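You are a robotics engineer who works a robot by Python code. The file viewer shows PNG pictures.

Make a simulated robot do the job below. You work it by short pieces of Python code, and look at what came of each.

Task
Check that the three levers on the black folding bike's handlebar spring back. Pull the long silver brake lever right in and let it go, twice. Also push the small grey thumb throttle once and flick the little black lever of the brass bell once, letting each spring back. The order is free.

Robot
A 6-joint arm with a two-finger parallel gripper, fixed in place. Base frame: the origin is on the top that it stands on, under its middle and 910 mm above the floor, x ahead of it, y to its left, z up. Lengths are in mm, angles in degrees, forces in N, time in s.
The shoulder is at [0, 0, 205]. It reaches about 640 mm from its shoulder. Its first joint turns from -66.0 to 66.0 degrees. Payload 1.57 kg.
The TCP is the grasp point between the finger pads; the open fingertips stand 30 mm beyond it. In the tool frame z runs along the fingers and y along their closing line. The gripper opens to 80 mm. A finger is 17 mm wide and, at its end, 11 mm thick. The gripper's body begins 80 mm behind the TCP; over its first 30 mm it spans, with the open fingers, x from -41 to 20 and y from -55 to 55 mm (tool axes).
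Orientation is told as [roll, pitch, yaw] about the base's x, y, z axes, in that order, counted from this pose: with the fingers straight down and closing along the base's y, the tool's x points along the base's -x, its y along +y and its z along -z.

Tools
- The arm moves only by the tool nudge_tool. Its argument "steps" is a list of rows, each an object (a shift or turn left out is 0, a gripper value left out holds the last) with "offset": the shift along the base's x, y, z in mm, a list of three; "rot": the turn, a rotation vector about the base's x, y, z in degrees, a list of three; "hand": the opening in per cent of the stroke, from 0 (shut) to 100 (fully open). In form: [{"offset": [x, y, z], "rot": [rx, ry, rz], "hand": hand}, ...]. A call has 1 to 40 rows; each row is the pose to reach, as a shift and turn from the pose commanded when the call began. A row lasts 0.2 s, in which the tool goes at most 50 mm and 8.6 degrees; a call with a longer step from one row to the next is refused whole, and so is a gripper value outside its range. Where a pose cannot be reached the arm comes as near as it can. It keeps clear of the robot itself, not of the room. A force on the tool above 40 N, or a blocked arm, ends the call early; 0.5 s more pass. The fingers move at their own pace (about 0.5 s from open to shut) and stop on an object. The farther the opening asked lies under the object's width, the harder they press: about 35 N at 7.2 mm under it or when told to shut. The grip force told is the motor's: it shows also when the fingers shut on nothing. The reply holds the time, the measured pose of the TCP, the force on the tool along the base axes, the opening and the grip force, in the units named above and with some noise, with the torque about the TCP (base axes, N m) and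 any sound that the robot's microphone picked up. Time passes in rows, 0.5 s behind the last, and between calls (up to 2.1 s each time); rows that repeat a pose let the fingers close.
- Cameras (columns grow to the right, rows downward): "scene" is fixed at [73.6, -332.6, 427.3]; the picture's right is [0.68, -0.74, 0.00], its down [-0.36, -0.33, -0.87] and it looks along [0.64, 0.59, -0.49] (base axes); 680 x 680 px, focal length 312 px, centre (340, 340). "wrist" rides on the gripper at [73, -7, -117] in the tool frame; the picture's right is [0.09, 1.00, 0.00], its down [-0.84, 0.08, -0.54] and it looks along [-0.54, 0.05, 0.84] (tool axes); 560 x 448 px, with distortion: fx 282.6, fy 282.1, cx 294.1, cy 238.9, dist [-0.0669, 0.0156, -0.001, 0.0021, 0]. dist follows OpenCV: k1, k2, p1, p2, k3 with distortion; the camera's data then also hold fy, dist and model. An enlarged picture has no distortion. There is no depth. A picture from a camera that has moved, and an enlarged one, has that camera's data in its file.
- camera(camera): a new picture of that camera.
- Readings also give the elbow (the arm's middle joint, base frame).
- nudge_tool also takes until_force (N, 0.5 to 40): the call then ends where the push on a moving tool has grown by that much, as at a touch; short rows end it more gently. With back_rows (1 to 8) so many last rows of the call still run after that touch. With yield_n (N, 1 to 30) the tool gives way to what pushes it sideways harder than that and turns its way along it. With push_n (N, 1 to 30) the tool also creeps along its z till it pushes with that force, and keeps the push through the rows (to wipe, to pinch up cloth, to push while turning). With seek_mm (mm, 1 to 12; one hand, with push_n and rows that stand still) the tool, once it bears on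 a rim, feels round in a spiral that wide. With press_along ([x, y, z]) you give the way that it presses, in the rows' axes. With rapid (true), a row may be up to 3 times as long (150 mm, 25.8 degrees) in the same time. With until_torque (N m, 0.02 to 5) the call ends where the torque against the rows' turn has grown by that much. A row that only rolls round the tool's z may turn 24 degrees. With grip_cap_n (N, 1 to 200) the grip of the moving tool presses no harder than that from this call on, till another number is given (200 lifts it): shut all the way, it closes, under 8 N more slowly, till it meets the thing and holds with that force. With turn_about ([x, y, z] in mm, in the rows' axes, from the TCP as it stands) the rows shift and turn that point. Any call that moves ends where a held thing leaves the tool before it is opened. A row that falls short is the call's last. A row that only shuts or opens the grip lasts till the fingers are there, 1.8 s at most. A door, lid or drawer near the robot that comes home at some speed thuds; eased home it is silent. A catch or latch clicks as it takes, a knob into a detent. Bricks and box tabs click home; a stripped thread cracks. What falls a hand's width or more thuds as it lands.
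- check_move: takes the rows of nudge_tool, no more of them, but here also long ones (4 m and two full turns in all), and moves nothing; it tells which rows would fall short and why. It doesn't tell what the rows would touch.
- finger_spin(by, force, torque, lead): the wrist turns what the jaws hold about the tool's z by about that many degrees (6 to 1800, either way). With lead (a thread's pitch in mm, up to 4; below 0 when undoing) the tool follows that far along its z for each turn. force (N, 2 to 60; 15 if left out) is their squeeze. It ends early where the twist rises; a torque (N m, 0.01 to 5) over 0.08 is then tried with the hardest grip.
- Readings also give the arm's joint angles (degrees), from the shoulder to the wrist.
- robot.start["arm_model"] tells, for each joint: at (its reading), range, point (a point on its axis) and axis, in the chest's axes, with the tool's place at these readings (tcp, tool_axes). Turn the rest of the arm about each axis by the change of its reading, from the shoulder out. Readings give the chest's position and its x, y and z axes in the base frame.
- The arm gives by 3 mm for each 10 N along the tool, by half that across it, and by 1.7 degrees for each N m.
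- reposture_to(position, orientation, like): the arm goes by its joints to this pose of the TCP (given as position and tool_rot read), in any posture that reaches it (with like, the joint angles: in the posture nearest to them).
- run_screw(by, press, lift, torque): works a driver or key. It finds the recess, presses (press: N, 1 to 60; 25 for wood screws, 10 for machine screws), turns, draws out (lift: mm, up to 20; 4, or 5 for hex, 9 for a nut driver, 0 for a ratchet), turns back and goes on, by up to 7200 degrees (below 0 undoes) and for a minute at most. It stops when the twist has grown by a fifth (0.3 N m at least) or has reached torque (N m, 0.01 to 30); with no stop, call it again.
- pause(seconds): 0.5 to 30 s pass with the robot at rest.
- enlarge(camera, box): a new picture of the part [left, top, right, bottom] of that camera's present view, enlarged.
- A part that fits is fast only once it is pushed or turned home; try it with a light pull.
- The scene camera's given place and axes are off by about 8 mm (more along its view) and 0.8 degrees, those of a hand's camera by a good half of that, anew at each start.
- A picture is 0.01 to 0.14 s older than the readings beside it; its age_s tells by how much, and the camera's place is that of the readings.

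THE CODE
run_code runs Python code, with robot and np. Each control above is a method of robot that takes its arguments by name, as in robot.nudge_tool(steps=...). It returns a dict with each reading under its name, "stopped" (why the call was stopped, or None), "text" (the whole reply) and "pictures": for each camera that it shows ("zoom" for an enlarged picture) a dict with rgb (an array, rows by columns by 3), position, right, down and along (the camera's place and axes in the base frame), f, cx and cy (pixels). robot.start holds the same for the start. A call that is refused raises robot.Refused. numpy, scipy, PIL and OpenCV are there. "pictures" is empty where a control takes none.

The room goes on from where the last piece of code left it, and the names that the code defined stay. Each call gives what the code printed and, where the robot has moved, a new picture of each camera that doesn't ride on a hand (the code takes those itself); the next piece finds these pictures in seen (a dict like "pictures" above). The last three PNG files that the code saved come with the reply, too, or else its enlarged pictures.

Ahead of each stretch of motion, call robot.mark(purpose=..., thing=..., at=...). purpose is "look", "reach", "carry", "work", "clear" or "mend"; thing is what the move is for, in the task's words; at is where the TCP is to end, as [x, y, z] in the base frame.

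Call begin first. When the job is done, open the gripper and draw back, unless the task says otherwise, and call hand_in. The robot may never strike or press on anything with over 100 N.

Request:
begin()

```text
The code runs in /workdir/runs/start0.
clock: 0.0
position: [143.0, -179.3, 312.0]
tool_rot: [0.0, 0.1, 0.0]
contact_force: [-0.6, 0.1, 0.1]
torque: [-0.01, 0.01, -0.05]
grip_width: 80.1
grip_force: 0.1
joint angles: [41.4, 9.1, 0.0, 56.7, 0.0, 114.2, -41.4]
elbow: [43.1, -37.9, 425.9]
chest position: [0.4, -0.0, 206.3]
chest axes: [[1.0, 0.0, 0.0], [0.0, 1.0, 0.0], [0.0, 0.0, 1.0]]
at 0 s; pictures: scene
```

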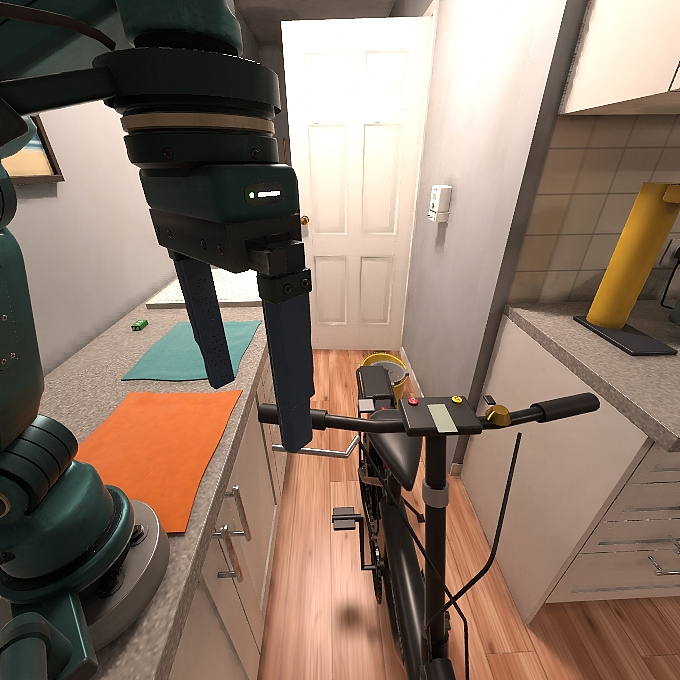

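```python
from PIL import Image
import json
print(robot.start.keys())
print(robot.start['arm_model'])
def save(p,name):
    Image.fromarray(np.asarray(p['rgb']).astype(np.uint8)).save(name)
def info(p): return {k:v for k,v in p.items() if k!='rgb'}
s0=robot.start['pictures']['scene']; print(info(s0))
r=robot.camera(camera='wrist'); w0=r['pictures']['wrist']; print(info(w0)); save(w0,'w0.png')
r=robot.enlarge(camera='scene',box=[250,350,420,520]); z1=r['pictures']['zoom']; print(info(z1)); save(z1,'z1.png')
r=robot.enlarge(camera='scene',box=[440,350,610,520]); z2=r['pictures']['zoom']; print(info(z2)); save(z2,'z2.png')
```

```text
dict_keys(['stopped', 'text', 'clock', 'position', 'tool_rot', 'contact_force', 'torque', 'grip_width', 'grip_force', 'joint angles', 'elbow', 'chest position', 'chest axes', 'pictures', 'arm_model'])
{'at': [41.45, 9.11, 0.0, 56.69, -0.01, 114.21, -41.43], 'range': [[-64.0, 64.0], [-84.0, 118.0], [0.0, 0.0], [2.0, 147.0], [-164.0, 164.0], [-115.0, 115.0], [-172.0, 172.0]], 'point': [[0.0, 0.0, -105.0], [0.0, 0.0, 0.0], [8.1, -7.1, 67.2], [44.3, -39.1, 220.2], [79.3, -70.1, 267.0], [142.4, -179.7, 320.8], [142.4, -179.7, 261.8]], 'axis': [[0.0, 0.0, -1.0], [0.6619, 0.7496, 0.0], [0.0, 0.0, 0.0], [0.6619, 0.7496, 0.0], [0.6837, -0.6038, 0.4099], [0.662, 0.7495, -0.0001], [-0.0003, 0.0001, -1.0]], 'slides': [False, False, False, False, False, False, False], 'tcp': [142.3, -179.7, 106.8], 'tool_axes': [[-1.0, 0.0003, 0.0003], [0.0003, 1.0, 0.0001], [-0.0003, 0.0001, -1.0]]}
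{'position': array([  73.6, -332.6,  427.3]), 'right': array([ 0.6757, -0.7372,  0.    ]), 'down': array([-0.363 , -0.3327, -0.8704]), 'along': array([ 0.6416,  0.5881, -0.4924]), 'f': 311.6, 'cx': 340.0, 'cy': 340.0, 'age_s': 0.052}
{'position': array([  69.3, -188.5,  428.8]), 'right': array([-0.0924,  0.9957,  0.    ]), 'down': array([0.836 , 0.0775, 0.5432]), 'along': array([ 0.5409,  0.0502, -0.8396]), 'f': 282.6, 'cx': 294.1, 'cy': 238.9, 'fy': 282.1, 'dist': array([-0.0669,  0.0156, -0.001 ,  0.0021,  0.    ]), 'model': 'radial', 'age_s': 0.029}
{'position': array([  73.6, -332.6,  427.3]), 'right': array([ 0.6757, -0.7372,  0.    ]), 'down': array([-0.363 , -0.3327, -0.8704]), 'along': array([ 0.6416,  0.5881, -0.4924]), 'f': 1246.4, 'cx': 360.0, 'cy': -40.0, 'age_s': 0.052}
{'position': array([  73.6, -332.6,  427.3]), 'right': array([ 0.6757, -0.7372,  0.    ]), 'down': array([-0.363 , -0.3327, -0.8704]), 'along': array([ 0.6416,  0.5881, -0.4924]), 'f': 1246.4, 'cx': -400.0, 'cy': -40.0, 'age_s': 0.052}
at 0 s; pictures: w0.png, z1.png, z2.png
```

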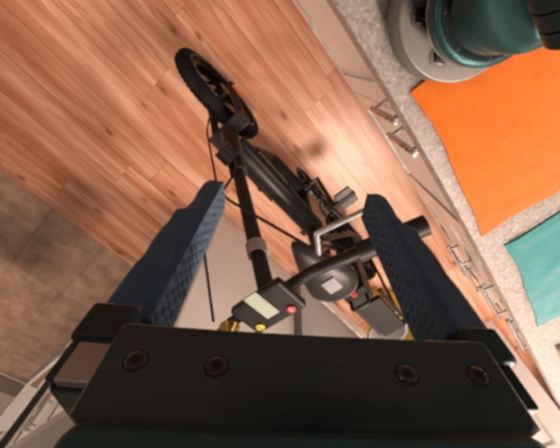

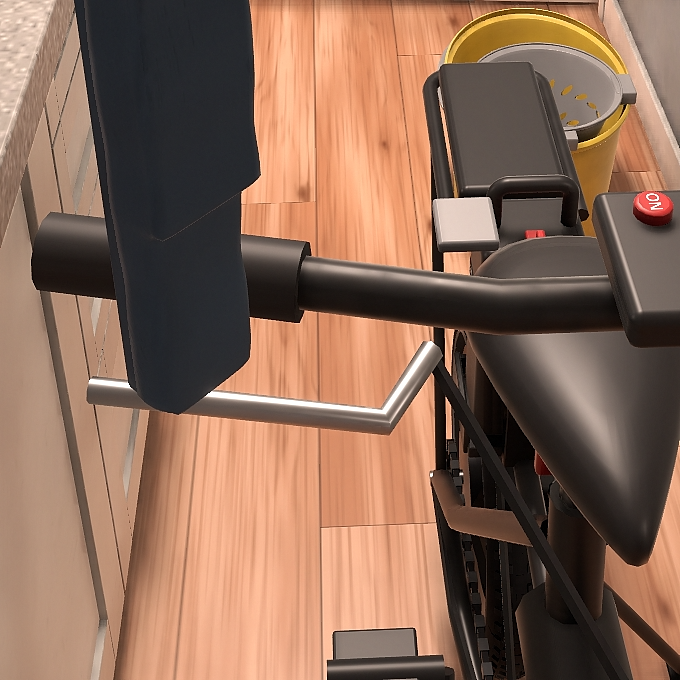

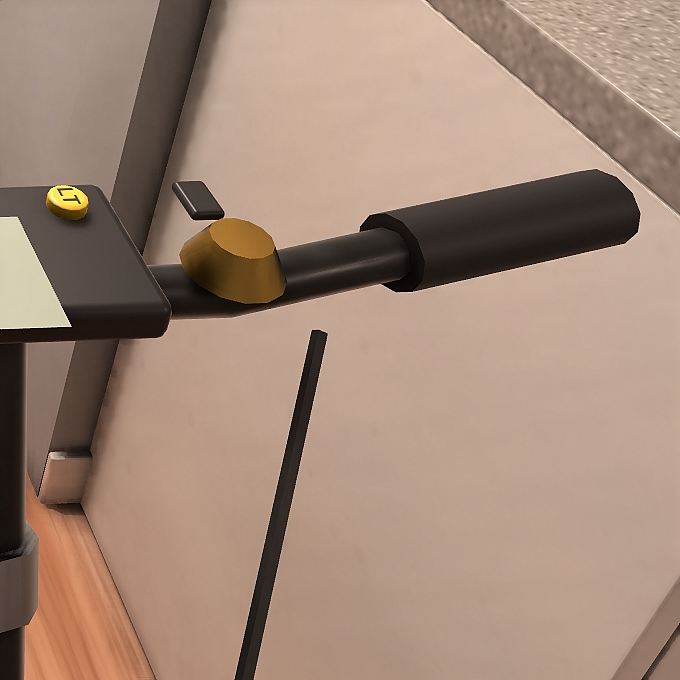

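```python
r=robot.enlarge(camera='wrist',box=[280,180,440,340]); wz1=r['pictures']['zoom']; print(info(wz1), wz1['rgb'].shape); save(wz1,'wz1.png')
r=robot.enlarge(camera='wrist',box=[200,230,320,350]); wz2=r['pictures']['zoom']; print(info(wz2)); save(wz2,'wz2.png')
r=robot.enlarge(camera='scene',box=[345,360,525,480]); z3=r['pictures']['zoom']; print(info(z3), z3['rgb'].shape); save(z3,'z3.png')
```

```text
{'position': array([  69.3, -188.5,  428.8]), 'right': array([-0.0924,  0.9957,  0.    ]), 'down': array([0.836 , 0.0775, 0.5432]), 'along': array([ 0.5409,  0.0502, -0.8396]), 'f': 768.3, 'cx': 96.6, 'cy': 162.9, 'age_s': 0.029} (445, 560, 3)
{'position': array([  69.3, -188.5,  428.8]), 'right': array([-0.0924,  0.9957,  0.    ]), 'down': array([0.836 , 0.0775, 0.5432]), 'along': array([ 0.5409,  0.0502, -0.8396]), 'f': 1027.0, 'cx': 407.2, 'cy': 32.5, 'age_s': 0.029}
{'position': array([  73.6, -332.6,  427.3]), 'right': array([ 0.6757, -0.7372,  0.    ]), 'down': array([-0.363 , -0.3327, -0.8704]), 'along': array([ 0.6416,  0.5881, -0.4924]), 'f': 1177.2, 'cx': -18.9, 'cy': 37.8, 'age_s': 0.052} (680, 680, 3)
at 0 s; pictures: wz1.png, wz2.png, z3.png
```

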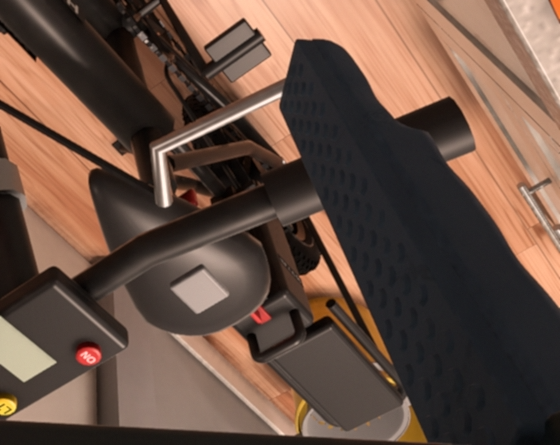

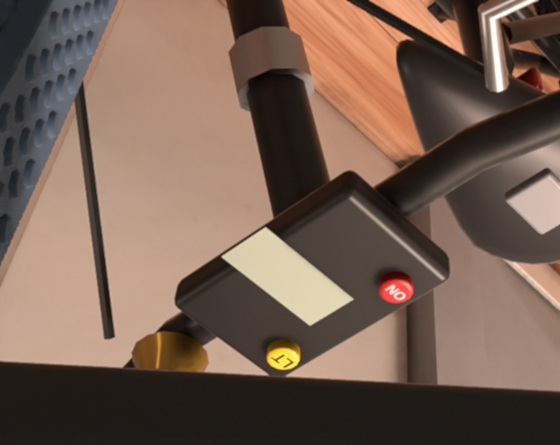

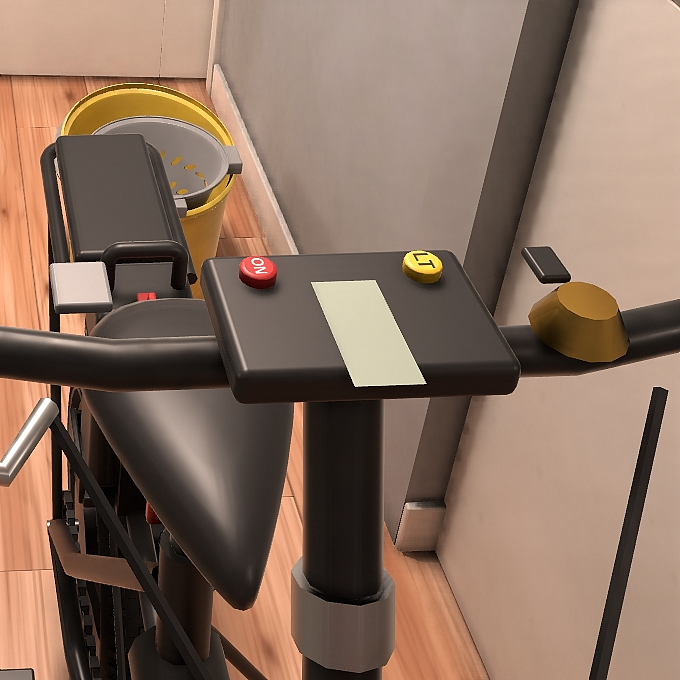

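```python
import cv2
np.set_printoptions(precision=1,suppress=True)
def ray(p,u,v):
    if 'dist' in p and p.get('dist') is not None:
        K=np.array([[p['f'],0,p['cx']],[0,p.get('fy',p['f']),p['cy']],[0,0,1]])
        x,y=cv2.undistortPoints(np.array([[[u,v]]],float),K,np.array(p['dist'],float))[0,0]
    else:
        x=(u-p['cx'])/p['f']; y=(v-p['cy'])/p['f']
    d=x*np.array(p['right'])+y*np.array(p['down'])+np.array(p['along'])
    return np.array(p['position'],float),d/np.linalg.norm(d)
def tri(*rs):
    A=np.zeros((3,3));b=np.zeros(3)
    for o,d in rs:
        M=np.eye(3)-np.outer(d,d);A+=M;b+=M@o
    X=np.linalg.solve(A,b)
    return X,[float(np.round(np.linalg.norm(np.cross(X-o,d)),1)) for o,d in rs]
def proj(p,X):
    d=np.array(X,float)-p['position']; c=np.array([d@p['right'],d@p['down'],d@p['along']])
    if p.get('dist') is not None:
        K=np.array([[p['f'],0,p['cx']],[0,p.get('fy',p['f']),p['cy']],[0,0,1]])
        return cv2.projectPoints(c[None],np.zeros(3),np.zeros(3),K,np.array(p['dist'],float))[0][0,0]
    return np.array([p['cx']+p['f']*c[0]/c[2],p['cy']+p['f']*c[1]/c[2]])
pts={'ON':((z3,259,266),(wz2,397,291)),'LT':((z3,424,263),(wz2,283,357)),
'disp_a':((z3,311,282),(wz2,353,299)),'disp_b':((z3,376,280),(wz2,310,325)),'disp_c':((z3,355,386),(wz2,267,228)),'disp_d':((z3,426,383),(wz2,221,257)),
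'thr':((z3,80,283),(wz1,197,290)),'knee':((z1,386,422),(wz1,158,149)),'piv':((z1,433,348),(wz1,165,204)),
'gripin':((z1,303,281),(wz1,272,200)),'gripend':((z1,40,252),(wz1,462,124)),'cable':((z2,319,332),(wz2,110,337))}
for k,(a,b) in pts.items(): print(k,*tri(ray(*a),ray(*b)))
for X in ([143,-179.3+45,282],[143,-179.3-45,282]): print(proj(s0,X),proj(w0,X))
r=robot.enlarge(camera='scene',box=[150,230,380,460]); z4=r['pictures']['zoom']; save(z4,'z4.png'); print(info(z4))
r=robot.enlarge(camera='scene',box=[465,380,525,440]); z5=r['pictures']['zoom']; save(z5,'z5.png'); print(info(z5))
r=robot.enlarge(camera='scene',box=[330,390,400,460]); z6=r['pictures']['zoom']; save(z6,'z6.png'); print(info(z6))
```

```text
ON [ 429.8 -160.4   98.5] [4.8, 4.8]
LT [ 476.  -211.3  101.3] [4.1, 4.1]
disp_a [ 438.7 -180.2   96.3] [4.4, 4.4]
disp_b [ 458.2 -199.5   96.3] [4.3, 4.3]
disp_c [ 396.6 -221.    97.3] [4.6, 4.6]
disp_d [ 412.3 -240.8  100.9] [4.4, 4.4]
thr [389.6 -97.3  77.2] [5.6, 5.6]
knee [ 299.4 -133.2   63.2] [5.9, 5.9]
piv [ 336.9 -123.8   63.5] [6.0, 6.0]
gripin [330.5 -60.4  60.6] [6.3, 6.3]
gripend [268.6  33.2  61. ] [5.7, 5.7]
cable [ 504.1 -302.7   71.7] [3.7, 3.7]
[207.  387.3] [374.2 215.3]
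[282.9 453.1] [220.3 202.6]
{'position': array([  73.6, -332.6,  427.3]), 'right': array([ 0.7, -0.7,  0. ]), 'down': array([-0.4, -0.3, -0.9]), 'along': array([ 0.6,  0.6, -0.5]), 'f': 921.3, 'cx': 561.7, 'cy': 325.2, 'age_s': 0.052}
{'position': array([  73.6, -332.6,  427.3]), 'right': array([ 0.7, -0.7,  0. ]), 'down': array([-0.4, -0.3, -0.9]), 'along': array([ 0.6,  0.6, -0.5]), 'f': 3531.5, 'cx': -1416.7, 'cy': -453.3, 'age_s': 0.052}
{'position': array([  73.6, -332.6,  427.3]), 'right': array([ 0.7, -0.7,  0. ]), 'down': array([-0.4, -0.3, -0.9]), 'along': array([ 0.6,  0.6, -0.5]), 'f': 3027.0, 'cx': 97.1, 'cy': -485.7, 'age_s': 0.052}
at 0 s; pictures: z4.png, z5.png, z6.png
```

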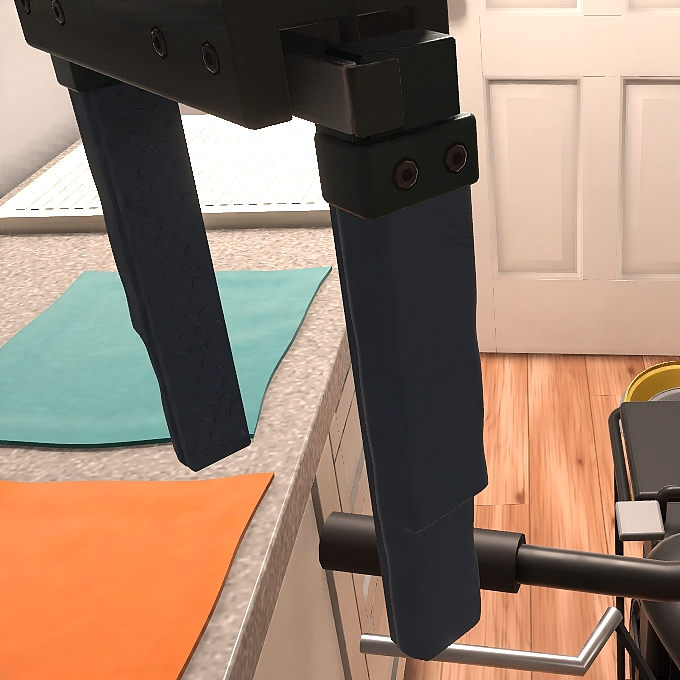

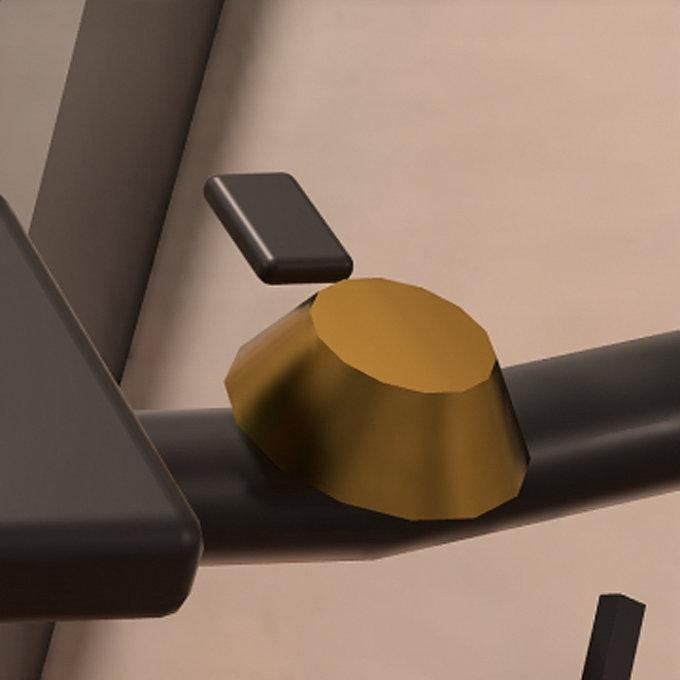

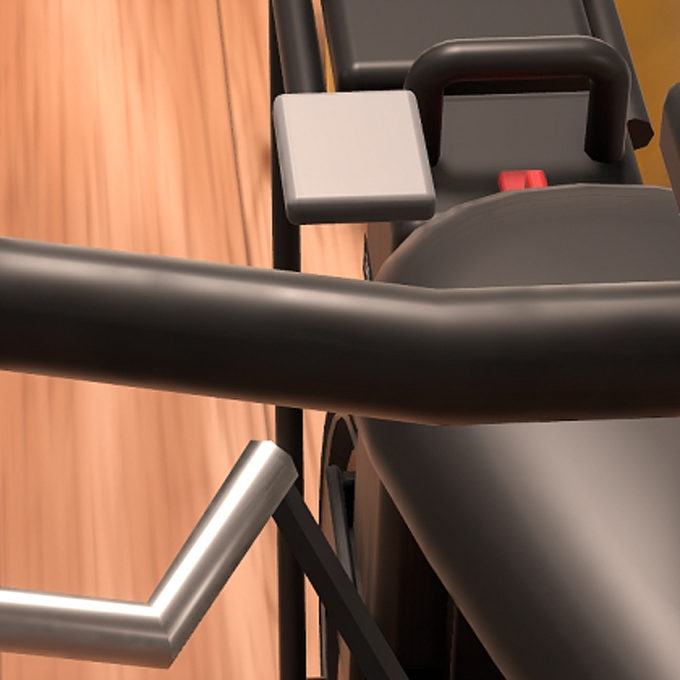

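```python
r=robot.enlarge(camera='scene',box=[60,300,360,600]); z7=r['pictures']['zoom']; save(z7,'z7.png')
r=robot.enlarge(camera='wrist',box=[350,0,560,170]); wz3=r['pictures']['zoom']; save(wz3,'wz3.png')
r=robot.enlarge(camera='wrist',box=[380,190,560,340]); wz4=r['pictures']['zoom']; save(wz4,'wz4.png')
```

```text
at 0 s; pictures: z7.png, wz3.png, wz4.png
```

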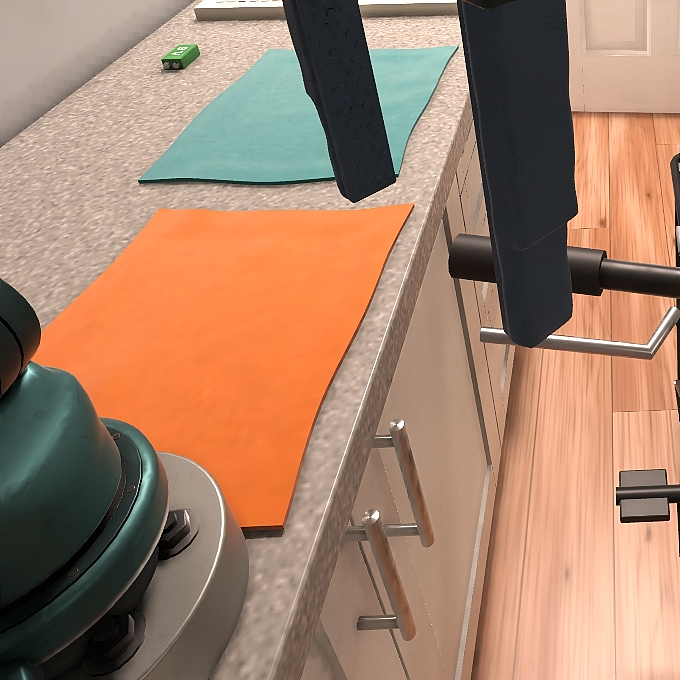

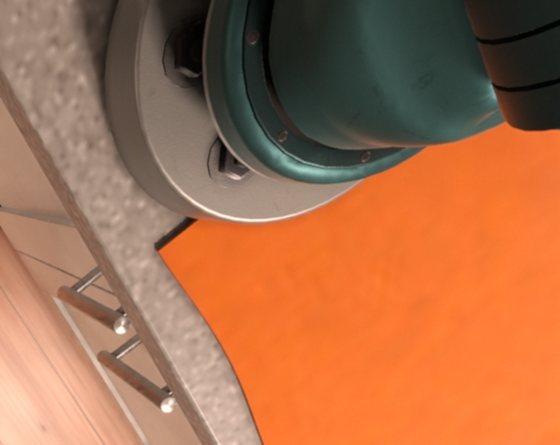

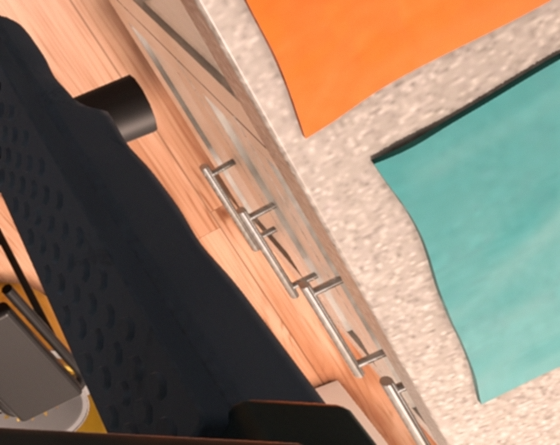

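```python
from scipy.optimize import least_squares
from scipy.spatial.transform import Rotation as Rot
R0=np.array([[-1,0,0],[0,1,0],[0,0,-1]],float)
def toolR(rpy): return Rot.from_euler('xyz',rpy,degrees=True).as_matrix()@R0
def isscene(p): return np.allclose(p['position'],s0['position'],atol=0.2)
def corr(p,th):
    t=th[:6] if isscene(p) else th[6:12]
    C=np.array([p['right'],p['down'],p['along']]).T
    q=dict(p); C2=C@Rot.from_rotvec(np.radians(t[3:])).as_matrix()
    q['position']=p['position']+C@t[:3]; q['right'],q['down'],q['along']=C2.T
    return q
obs={k:list(v) for k,v in pts.items()}
obs['or1']=[(z7,283,526),(wz3,159,250)]
obs['or2']=[(z7,413,204),(wz4,306,137)]
obs['te2']=[(z7,457,46),(wz4,481,403)]
obs['h1']=[(z7,372,515),(wz3,122,326)]
obs['h2']=[(z7,396,424),(wz3,168,406)]
obs['ped']=[(z7,643,493),(wz1,236,52)]
sig={k:1.0 for k in obs}; sig.update(gripin=3,gripend=3,ped=2,piv=2)
known={'or1':3,'or2':3,'te2':3}
def BA(obs,extra=None):
    names=list(obs)
    X0=np.array([tri(*[ray(*o) for o in obs[k]])[0] for k in names])
    def res(x):
        th=x[:12]; X=dict(zip(names,x[12:].reshape(-1,3))); out=list(th/np.array([4,4,7,.5,.5,.5,2.5,2.5,4,.3,.3,.3]))
        cache={}
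        for k in names:
            for p,u,v in obs[k]:
                if id(p) not in cache: cache[id(p)]=corr(p,th)
                s=max(1.2,p['f']/300*0.4)*sig.get(k,1)
                out+=list((proj(cache[id(p)],X[k])-[u,v])/s)
            if k in known: out.append((X[k][2]-known[k])/2)
        if extra: out+=extra(th,X)
        return np.array(out)
    so=least_squares(res,np.r_[np.zeros(12),X0.ravel()])
    cov=np.linalg.inv(so.jac.T@so.jac); sd=np.sqrt(np.diag(cov))
    return so.x[:12],dict(zip(names,so.x[12:].reshape(-1,3))),dict(zip(names,sd[12:].reshape(-1,3))),so.cost
th,X,sd,c=BA(obs)
print(np.round(th,2),c)
for k in X: print(k,X[k],sd[k],tri(*[ray(corr(p,th),u,v) for p,u,v in obs[k]])[1])
def onz(p,u,v,z):
    o,d=ray(corr(p,th),u,v); return o+d*(z-o[2])/d[2]
print('tip',onz(z1,89,391,X['knee'][2]))
for Y in ([143-6,-179.3+40,282],[143+6,-179.3+40,282],[143,-179.3-45,282]): print(proj(corr(z4,th),Y),proj(corr(wz1,th),Y))
```

```text
[ -4.5   3.6 -11.6  -0.1  -0.1  -0.1  -0.2   2.4   2.8  -0.    0.   -0. ] 5.768833135150266
ON [ 431.7 -159.5   93.1] [5.5 3.4 4.2] [0.3, 0.3]
LT [ 482.4 -210.9   93. ] [6.3 3.3 4.5] [0.1, 0.1]
disp_a [ 442.2 -179.4   89.7] [5.7 3.3 4.3] [0.1, 0.1]
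disp_b [ 463.4 -198.9   88.6] [6.  3.3 4.4] [0.0, 0.0]
disp_c [ 402.  -220.8   88. ] [5.1 3.1 4.2] [0.1, 0.1]
disp_d [ 419.3 -241.1   90.6] [5.4 3.2 4.3] [0.1, 0.1]
thr [387.9 -97.   74.6] [5.1 3.8 4.3] [0.4, 0.4]
knee [ 299.2 -132.    56.8] [4.  3.4 4.1] [0.2, 0.2]
piv [ 336.7 -122.8   58. ] [5.5 4.  6.1] [0.2, 0.2]
gripin [327.6 -60.4  58.7] [7.1 5.8 8.8] [0.3, 0.3]
gripend [262.8  30.2  63.3] [6.  7.8 9.2] [1.0, 1.0]
cable [ 518.5 -305.4   56.9] [7.1 3.6 5.2] [0.3, 0.3]
or1 [ 94.  -27.1   3. ] [3.3 3.5 1.9] [0.3, 0.3]
or2 [309.8 178.    3.1] [4.3 5.5 1.9] [0.1, 0.1]
te2 [540.8 435.9   3. ] [7.3 9.5 2. ] [0.4, 0.4]
h1 [146.2  -6.8 -78.4] [3.7 4.7 5.8] [0.2, 0.2]
h2 [195.9  42.  -75.4] [4.  5.4 6.2] [0.5, 0.5]
ped [ 494.4   42.8 -536.7] [16.6 12.6 33.7] [2.2, 2.2]
tip [233.9 -40.3  56.8]
[194.3 460.3] [302.9  58. ]
[236.3 439.7] [289.6 108.5]
[425.9 619.4] [-108.6   49.4]
at 0 s; pictures: none, as the robot has not moved
```

```python
cmd={'p':np.array([143.0,-179.3,312.0]),'R':Rot.from_euler('xyz',[0,0,0],degrees=True)}
def E(r,p,y): return Rot.from_euler('xyz',[r,p,y],degrees=True)
def mkrows(poses,hands=None):
    rows=[]
    for i,(p,R) in enumerate(poses):
        row={'offset':[float(v) for v in np.array(p)-cmd['p']],'rot':[float(v) for v in np.degrees((R*cmd['R'].inv()).as_rotvec())]}
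        if hands is not None: row['hand']=float(hands[i])
        rows.append(row)
    return rows
def ease(n):
    t=np.arange(1,n+1)/n; return 0.35*t+0.65*(3*t*t-2*t**3)
def curve(ctrl,R1,n,p0=None,Rs=None):
    from math import comb
    P=np.array([cmd['p'] if p0 is None else p0]+list(ctrl),float); m=len(P)-1
    Rs=cmd['R'] if Rs is None else Rs
    rv=(R1*Rs.inv()).as_rotvec()
    return [(sum(comb(m,i)*t**i*(1-t)**(m-i)*P[i] for i in range(m+1)),Rot.from_rotvec(rv*t)*Rs) for t in ease(n)]
def run(poses,hands=None,**kw):
    r=robot.nudge_tool(steps=mkrows(poses,hands),**kw)
    if r['stopped']:
        cmd['p']=np.array(r['position'],float); cmd['R']=E(*r['tool_rot'])
    else:
        cmd['p']=np.array(poses[-1][0],float); cmd['R']=poses[-1][1]
    print(r['text']); return r
Rb=E(0,0,26)
ps=curve([[212,-97,250],[224,-82,160]],Rb,10)
print(robot.check_move(steps=mkrows(ps+[(np.array([229,-77,74]),Rb),(np.array([265,-40,74]),Rb)]))['text'])
robot.mark(purpose='reach',thing='long silver brake lever',at=[229,-77,74])
r=run(ps,hands=[100,90,75,60,45,30,15,0,0,0])
print(r['pictures'].keys())
w1=robot.camera(camera='wrist')['pictures']['wrist']; save(w1,'w1.png'); print(info(w1))
```

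```text
every row is in reach
clock: 2.5
position: [223.1, -83.2, 160.6]
tool_rot: [0.1, -0.1, 25.8]
contact_force: [0.4, 0.2, -0.6]
torque: [0.01, -0.02, -0.02]
grip_width: 0.0
grip_force: 26.9
joint angles: [10.8, 6.2, 0.0, 106.7, 0.2, 67.1, -36.8]
elbow: [45.1, -8.2, 431.3]
joints allow a turn about the tool's z of: [200.0, -130.0]
chest position: [0.4, -0.0, 206.3]
chest axes: [[1.0, 0.0, 0.0], [0.0, 1.0, 0.0], [0.0, 0.0, 1.0]]
dict_keys([])
{'position': array([ 159.6, -123.1,  276.4]), 'right': array([-0.5,  0.9,  0. ]), 'down': array([0.7, 0.4, 0.5]), 'along': array([ 0.5,  0.3, -0.8]), 'f': 282.6, 'cx': 294.1, 'cy': 238.9, 'fy': 282.1, 'dist': array([-0.1,  0. , -0. ,  0. ,  0. ]), 'model': 'radial', 'age_s': 0.028}
at 2 s; pictures: scene, w1.png
```

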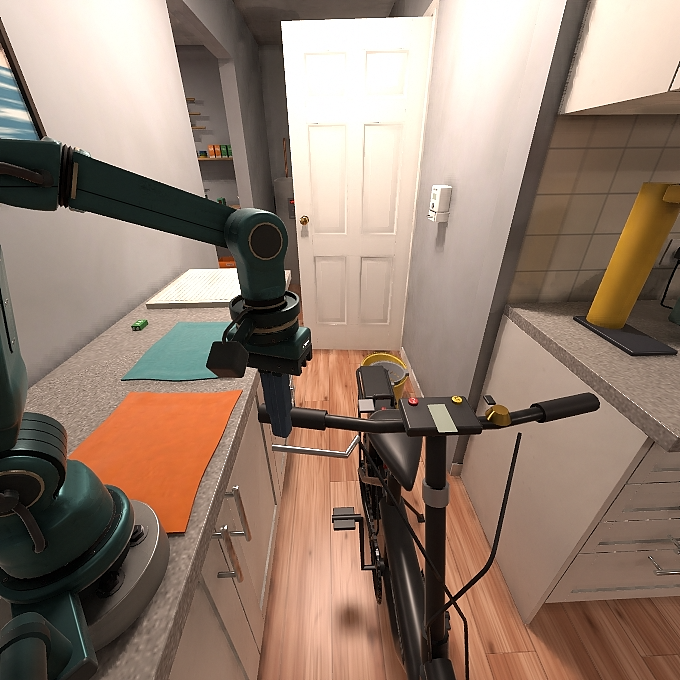

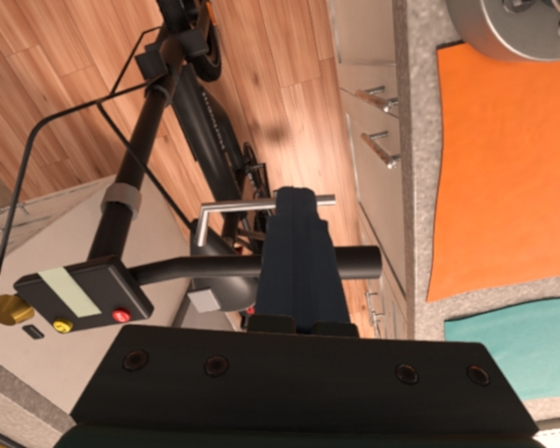

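```python
a1=robot.enlarge(camera='wrist',box=[175,160,395,330])['pictures']['zoom']; save(a1,'a1.png')
a2=robot.enlarge(camera='wrist',box=[0,250,140,360])['pictures']['zoom']; save(a2,'a2.png')
a3=robot.enlarge(camera='wrist',box=[330,30,490,180])['pictures']['zoom']; save(a3,'a3.png')
```

```text
at 2 s; pictures: a1.png, a2.png, a3.png
```

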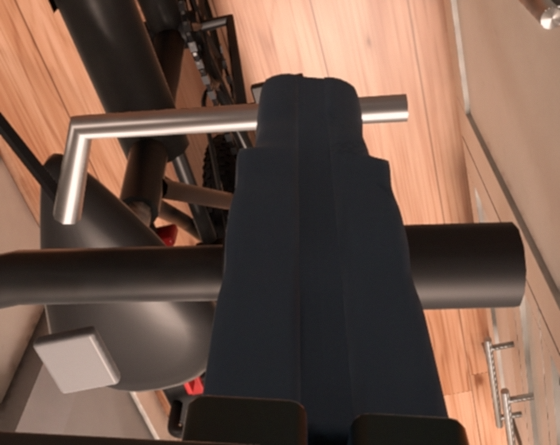

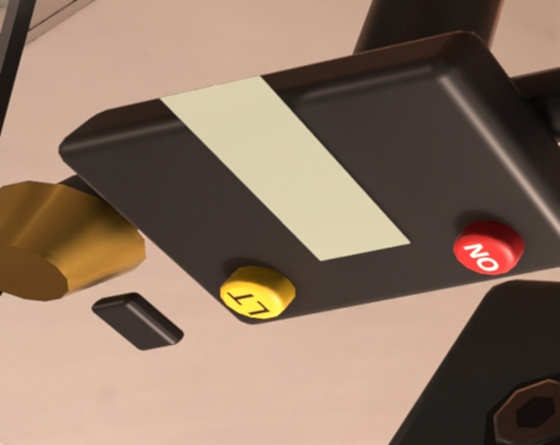

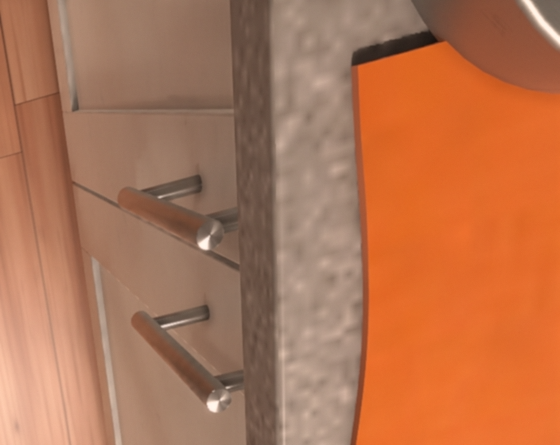

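```python
obs['ON'].append((a2,483,257)); obs['LT'].append((a2,249,301))
obs['disp_a'].append((a2,410,243)); obs['disp_b'].append((a2,321,260)); obs['disp_c'].append((a2,260,76)); obs['disp_d'].append((a2,160,98))
obs['thr']=[(z6,354,145),(wz1,198,292),(a1,74,364)]
obs['knee'].append((a1,80,128)); obs['piv'].append((a1,67,221)); obs['gripend'].append((a1,514,264))
obs['tip']=[(z1,90,391),(a1,407,108)]
obs['h1'].append((a3,210,235)); obs['h2'].append((a3,219,400)); obs['or1'].append((a3,357,66)); obs['or2'].append((w1,428,302))
obs['bl']=[(z5,279,217),(a2,133,325)]
obs['belltop']=[(z5,404,335),(a2,25,273)]
th,X,sd,c=BA(obs)
print(np.round(th,2),c)
for k in X: print(k,X[k],sd[k],tri(*[ray(corr(p,th),u,v) for p,u,v in obs[k]])[1])
print('thr corners',[onz(z6,u,v,X['thr'][2]) for u,v in [(274,93),(416,90),(436,198),(287,202)]])
print('bl corners',[onz(z5,u,v,X['bl'][2]) for u,v in [(203,176),(293,172),(355,260),(263,266)]])
```

```text
[ -5.5   3.7 -16.1  -0.2  -0.3  -0.   -1.6   1.9  -1.9   0.4   0.2  -0.1] 12.57146156066462
ON [ 426.3 -160.1   94.6] [2.7 2.2 2.5] [0.2, 0.4, 0.1]
LT [ 476.3 -211.3   95.3] [3.  2.4 2.6] [0.3, 0.5, 0.6]
disp_a [ 438.4 -179.4   89.4] [2.8 2.3 2.5] [0.1, 0.3, 0.1]
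disp_b [ 458.6 -199.2   89.2] [2.9 2.4 2.6] [0.1, 0.1, 0.0]
disp_c [ 396.2 -221.6   89.5] [2.5 2.2 2.4] [0.1, 0.4, 0.3]
disp_d [ 415.8 -241.4   89.9] [2.6 2.3 2.4] [0.2, 0.4, 0.3]
thr [387.2 -95.   71.3] [2.8 2.2 2.8] [0.2, 0.4, 0.3]
knee [ 293.4 -133.    58.7] [2.  1.8 2.5] [0.2, 0.5, 0.3]
piv [ 332.4 -122.9   58.3] [3.  2.1 3.6] [0.1, 0.2, 0.1]
gripin [322.7 -60.5  59.4] [6.1 5.  8.5] [0.2, 0.2]
gripend [258.7  31.1  62.8] [4.6 6.6 8.8] [1.5, 1.0, 0.6]
cable [ 513.9 -305.7   57.1] [4.8 2.7 4. ] [0.1, 0.1]
or1 [ 88.5 -26.1   1.8] [1.3 1.4 1.7] [0.3, 0.4, 0.1]
or2 [304.5 179.6   3.3] [2.4 2.8 1.9] [0.5, 0.3, 0.7]
te2 [535.2 437.8   3. ] [4.8 5.1 2. ] [0.5, 0.5]
h1 [140.3  -5.8 -79.3] [1.3 1.6 3.1] [0.4, 0.4, 0.2]
h2 [190.9  44.5 -78.4] [1.5 2.2 4. ] [0.5, 0.4, 0.2]
ped [ 487.    44.4 -538.8] [15.1 11.  33. ] [1.2, 1.2]
tip [229.1 -40.4  57.1] [1.8 2.  2.9] [0.1, 0.1]
bl [ 531.1 -246.6   81.4] [3.5 2.7 2.8] [0.1, 0.1]
belltop [ 510.  -270.4   87.3] [3.3 2.6 2.7] [0.2, 0.2]
thr corners [array([388.5, -75.5,  71.3]), array([406.4, -93.8,  71.3]), array([ 386.4, -113.5,   71.3]), array([368.2, -95.3,  71.3])]
bl corners [array([ 533.1, -234.5,   81.4]), array([ 543.3, -244.2,   81.4]), array([ 529.1, -258.3,   81.4]), array([ 518.6, -248.8,   81.4])]
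at 2 s; pictures: none, as the robot has not moved
```

```python
B0=np.array([222.,-72.5,74.])
r=run(curve([[222,-74,125],B0],Rb,5))
w2=robot.camera(camera='wrist')['pictures']['wrist']; save(w2,'w2.png')
b2=robot.enlarge(camera='wrist',box=[100,130,460,340])['pictures']['zoom']
if not r['stopped'] and np.linalg.norm(r['contact_force'])<3:
    db=np.array([np.cos(np.radians(42)),np.sin(np.radians(42)),0])
    robot.mark(purpose='work',thing='long silver brake lever',at=list(B0+48*db))
    ds=[4,9,14,19,24,28,32,35,38,40,42,43.5,45,46.5,48,49.5,51,52.5,54]
    r=run([(B0+d*db,Rb) for d in ds],until_force=18)
    print('travel',(np.array(r['position'])-B0)@db)
    w3=robot.camera(camera='wrist')['pictures']['wrist']; save(w3,'w3.png')
    z=robot.enlarge(camera='scene',box=[250,350,420,520])['pictures']['zoom']; save(z,'z.png')
```

```text
clock: 4.0
position: [222.1, -72.9, 74.9]
tool_rot: [0.2, -0.1, 25.7]
contact_force: [-0.8, 0.2, 0.9]
torque: [-0.03, -0.01, 0.01]
grip_width: 0.0
grip_force: 27.3
joint angles: [8.6, 15.7, 0.0, 122.2, 0.3, 42.1, -34.6]
elbow: [82.1, -14.4, 413.4]
joints allow a turn about the tool's z of: [200.0, -130.0]
chest position: [0.4, -0.0, 206.3]
chest axes: [[1.0, 0.0, 0.0], [0.0, 1.0, 0.0], [0.0, 0.0, 1.0]]
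clock: 8.3
position: [259.9, -37.0, 73.3]
tool_rot: [0.3, 0.2, 25.8]
contact_force: [-4.6, -1.1, 1.6]
torque: [-0.01, 0.07, -0.03]
grip_width: 0.0
grip_force: 27.0
joint angles: [-0.7, 22.0, 0.0, 112.6, 0.2, 45.7, -25.2]
elbow: [107.1, 2.1, 408.2]
joints allow a turn about the tool's z of: [190.0, -140.0]
chest position: [0.4, -0.0, 206.3]
chest axes: [[1.0, 0.0, 0.0], [0.0, 1.0, 0.0], [0.0, 0.0, 1.0]]
travel 51.91932541133269
at 8 s; pictures: scene, w2.png, w3.png, z.png
```

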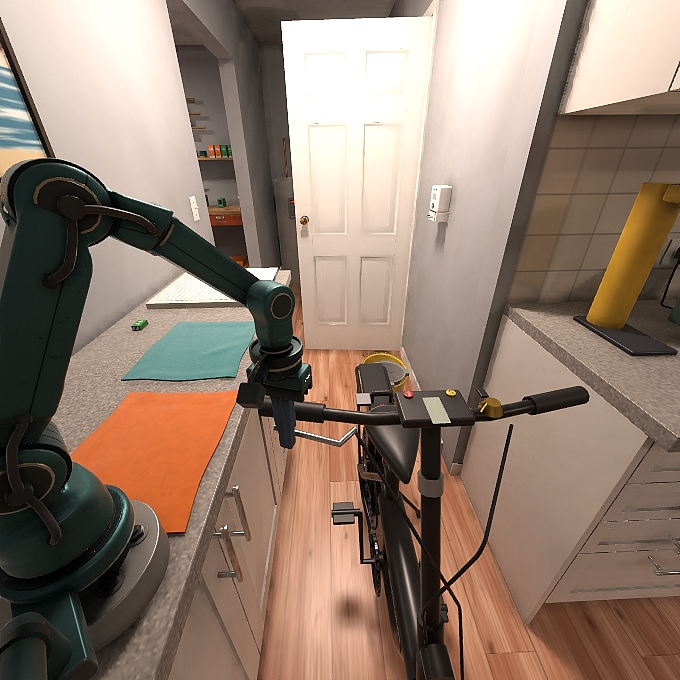

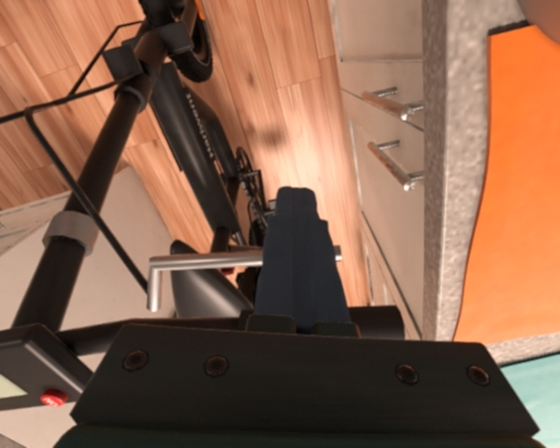

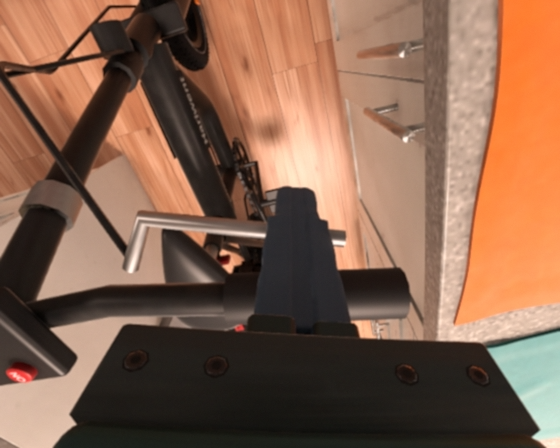

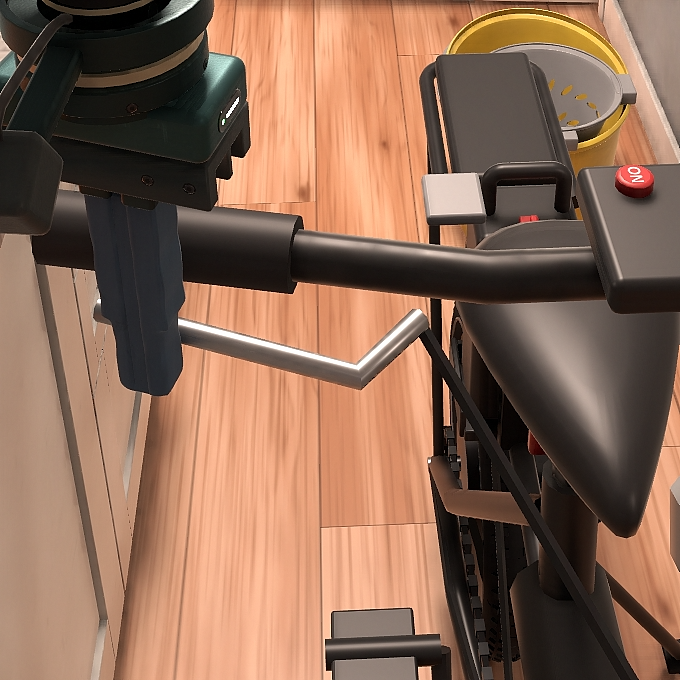

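```python
zB=z
c1=robot.enlarge(camera='scene',box=[345,360,525,480])['pictures']['zoom']; save(c1,'c1.png')
s1=robot.camera(camera='scene')['pictures']['scene']
def anag(a,b,box=None,sc=2):
    g=lambda p: cv2.cvtColor(np.asarray(p['rgb']).astype(np.uint8),cv2.COLOR_RGB2GRAY)
    A,B=g(a),g(b); im=np.dstack([A,B,B])
    im=(255*(im/255.)**0.6).astype(np.uint8)
    if box: im=im[box[1]:box[3],box[0]:box[2]]
    return Image.fromarray(cv2.resize(im,None,fx=sc,fy=sc,interpolation=cv2.INTER_CUBIC))
anag(s0,s1,[240,330,620,680],3).save('an.png')
c2=robot.enlarge(camera='wrist',box=[0,0,420,400])['pictures']['zoom']; save(c2,'c2.png')
```

```text
at 8 s; pictures: c1.png, an.png, c2.png
```

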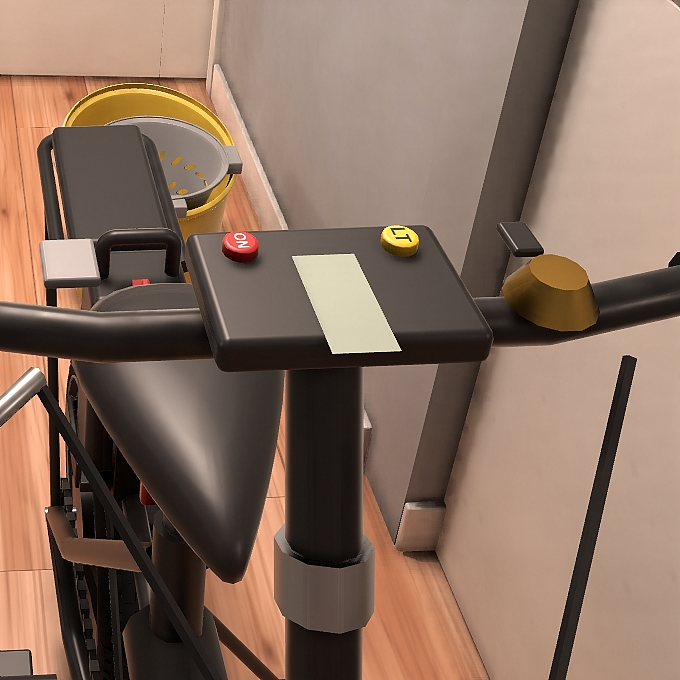

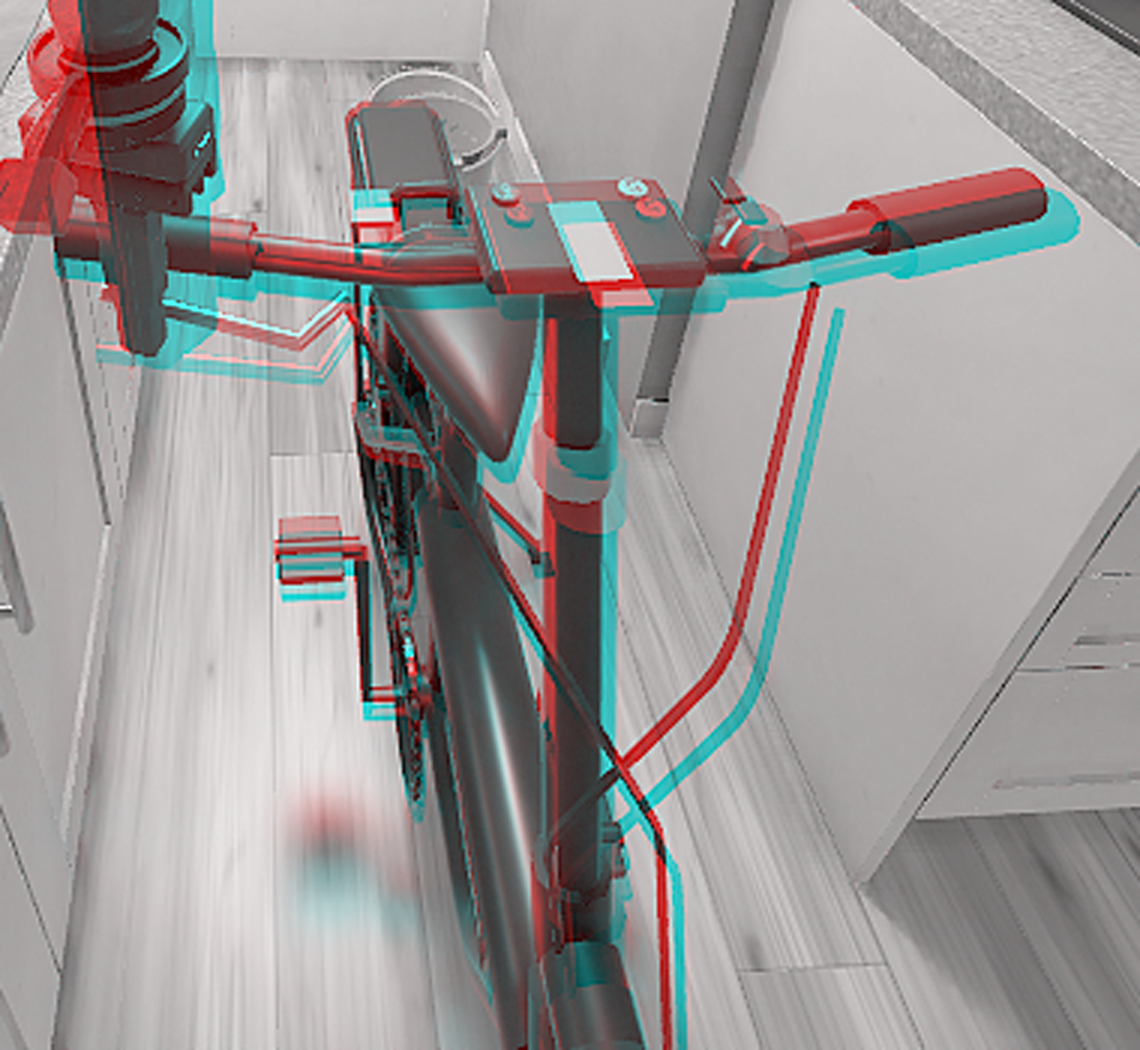

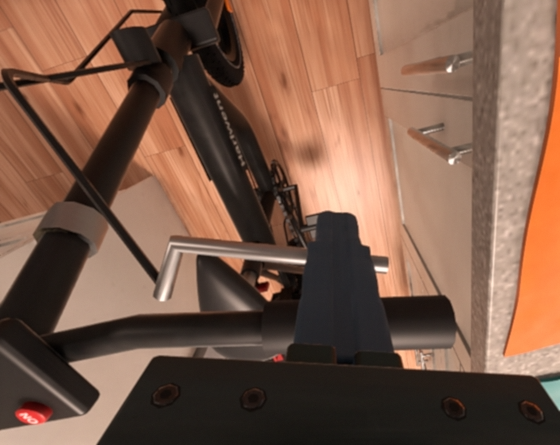

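```python
for k,(u,v) in {'disp_a':(292,256),'disp_b':(354,254),'disp_c':(332,353),'disp_d':(401,350),'ON':(241,241),'LT':(401,237),'thr':(69,258),'bl':(520,236)}.items():
    print(k,onz(c1,u,v,X[k][2]),onz(c1,u,v,X[k][2])-X[k])
kn=tri(ray(corr(zB,th),360,376),ray(corr(c2,th),176,245)); pv=tri(ray(corr(zB,th),420,317),ray(corr(c2,th),162,298)); tp=tri(ray(corr(zB,th),96,310),ray(corr(c2,th),388,265))
print(kn,pv,tp)
d=tp[0]-kn[0]; print(np.degrees(np.arctan2(d[1],d[0])),np.linalg.norm(d))
d=X['tip']-X['knee']; print(np.degrees(np.arctan2(d[1],d[0])))
print(pv[0]-X['piv'])
# grip cylinder from silhouettes
def fitcyl(sil,x0):
    rs=[ray(corr(p,th),u,v) for p,u,v,sh in sil]; shs=[sh for *_,sh in sil]
    def res(x):
        a=np.radians(x[2]); n=np.array([np.cos(a),np.sin(a),0]); s=np.array([-n[1],n[0],0]); out=[]
        for (o,d),sh in zip(rs,shs):
            P=n*x[0]+[0,0,x[1]]+sh; m=np.cross(s,d); m/=np.linalg.norm(m); out.append(abs((P-o)@m)-x[3])
        return out
    so=least_squares(res,x0); return so.x,so.fun
sh=np.mean([onz(c1,u,v,X[k][2])-X[k] for k,(u,v) in {'disp_a':(292,256),'disp_b':(354,254),'disp_c':(332,353),'disp_d':(401,350)}.items()],0); Z=np.zeros(3)
print(sh)
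print(fitcyl([(z1,52,212,Z),(z1,305,241,Z),(z1,40,290,Z),(z1,298,323,Z),(a1,410,225,Z),(a1,510,222,Z),(a1,425,309,Z),(a1,515,306,Z),(w3,232,273,sh),(w3,398,267,sh),(w3,402,318,sh),(zB,298,215,sh),(zB,292,293,sh)],[228,59,35,16]))
```

```text
disp_a [ 447.9 -164.6   89.4] [ 9.5 14.8  0. ]
disp_b [ 468.  -184.    89.2] [ 9.5 15.2 -0. ]
disp_c [ 406.3 -206.5   89.5] [10.  15.1  0. ]
disp_d [ 426.  -226.1   89.9] [10.2 15.3  0. ]
ON [ 435.7 -145.5   94.6] [ 9.4 14.6  0. ]
LT [ 485.4 -196.7   95.3] [ 9.1 14.6 -0. ]
thr [397.1 -79.8  71.3] [ 9.9 15.2  0. ]
bl [ 541.  -230.9   81.4] [10.  15.6  0. ]
(array([ 303.7, -110.4,   56.6]), [0.2, 0.2]) (array([ 342.5, -107.8,   57.3]), [0.2, 0.2]) (array([257.2,  -5.6,  54. ]), [0.3, 0.3])
113.9480729180979 114.67982799408799
124.74481509054169
[10.1 15.1 -1. ]
[ 9.8 15.1  0. ]
(array([236.5,  58.1,  33.4,  16.5]), array([ 0.6,  0.5, -0.8, -0.3, -0.2, -0.3,  0.2,  0.1,  0.7,  1. , -1.2,
       -0.3, -0.1]))
at 8 s; pictures: none, as the robot has not moved
```

```python
r=robot.pause(seconds=0.8); print(r['text'])
zC=robot.enlarge(camera='scene',box=[250,350,420,520])['pictures']['zoom']
anag(zB,zC,None,1.5).save('an.png')
```

```text
clock: 9.1
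position: [260.0, -36.9, 73.3]
tool_rot: [0.3, 0.2, 25.8]
contact_force: [-4.5, -1.6, 1.0]
mean force: [-5.03, -1.77, 1.37]
torque: [0.04, 0.1, 0.01]
grip_width: 0.0
grip_force: 27.6
joint angles: [-0.8, 22.0, 0.0, 112.6, 0.2, 45.7, -25.2]
elbow: [107.1, 2.1, 408.2]
chest position: [0.4, -0.0, 206.3]
chest axes: [[1.0, 0.0, 0.0], [0.0, 1.0, 0.0], [0.0, 0.0, 1.0]]
at 9 s; pictures: scene, an.png
```

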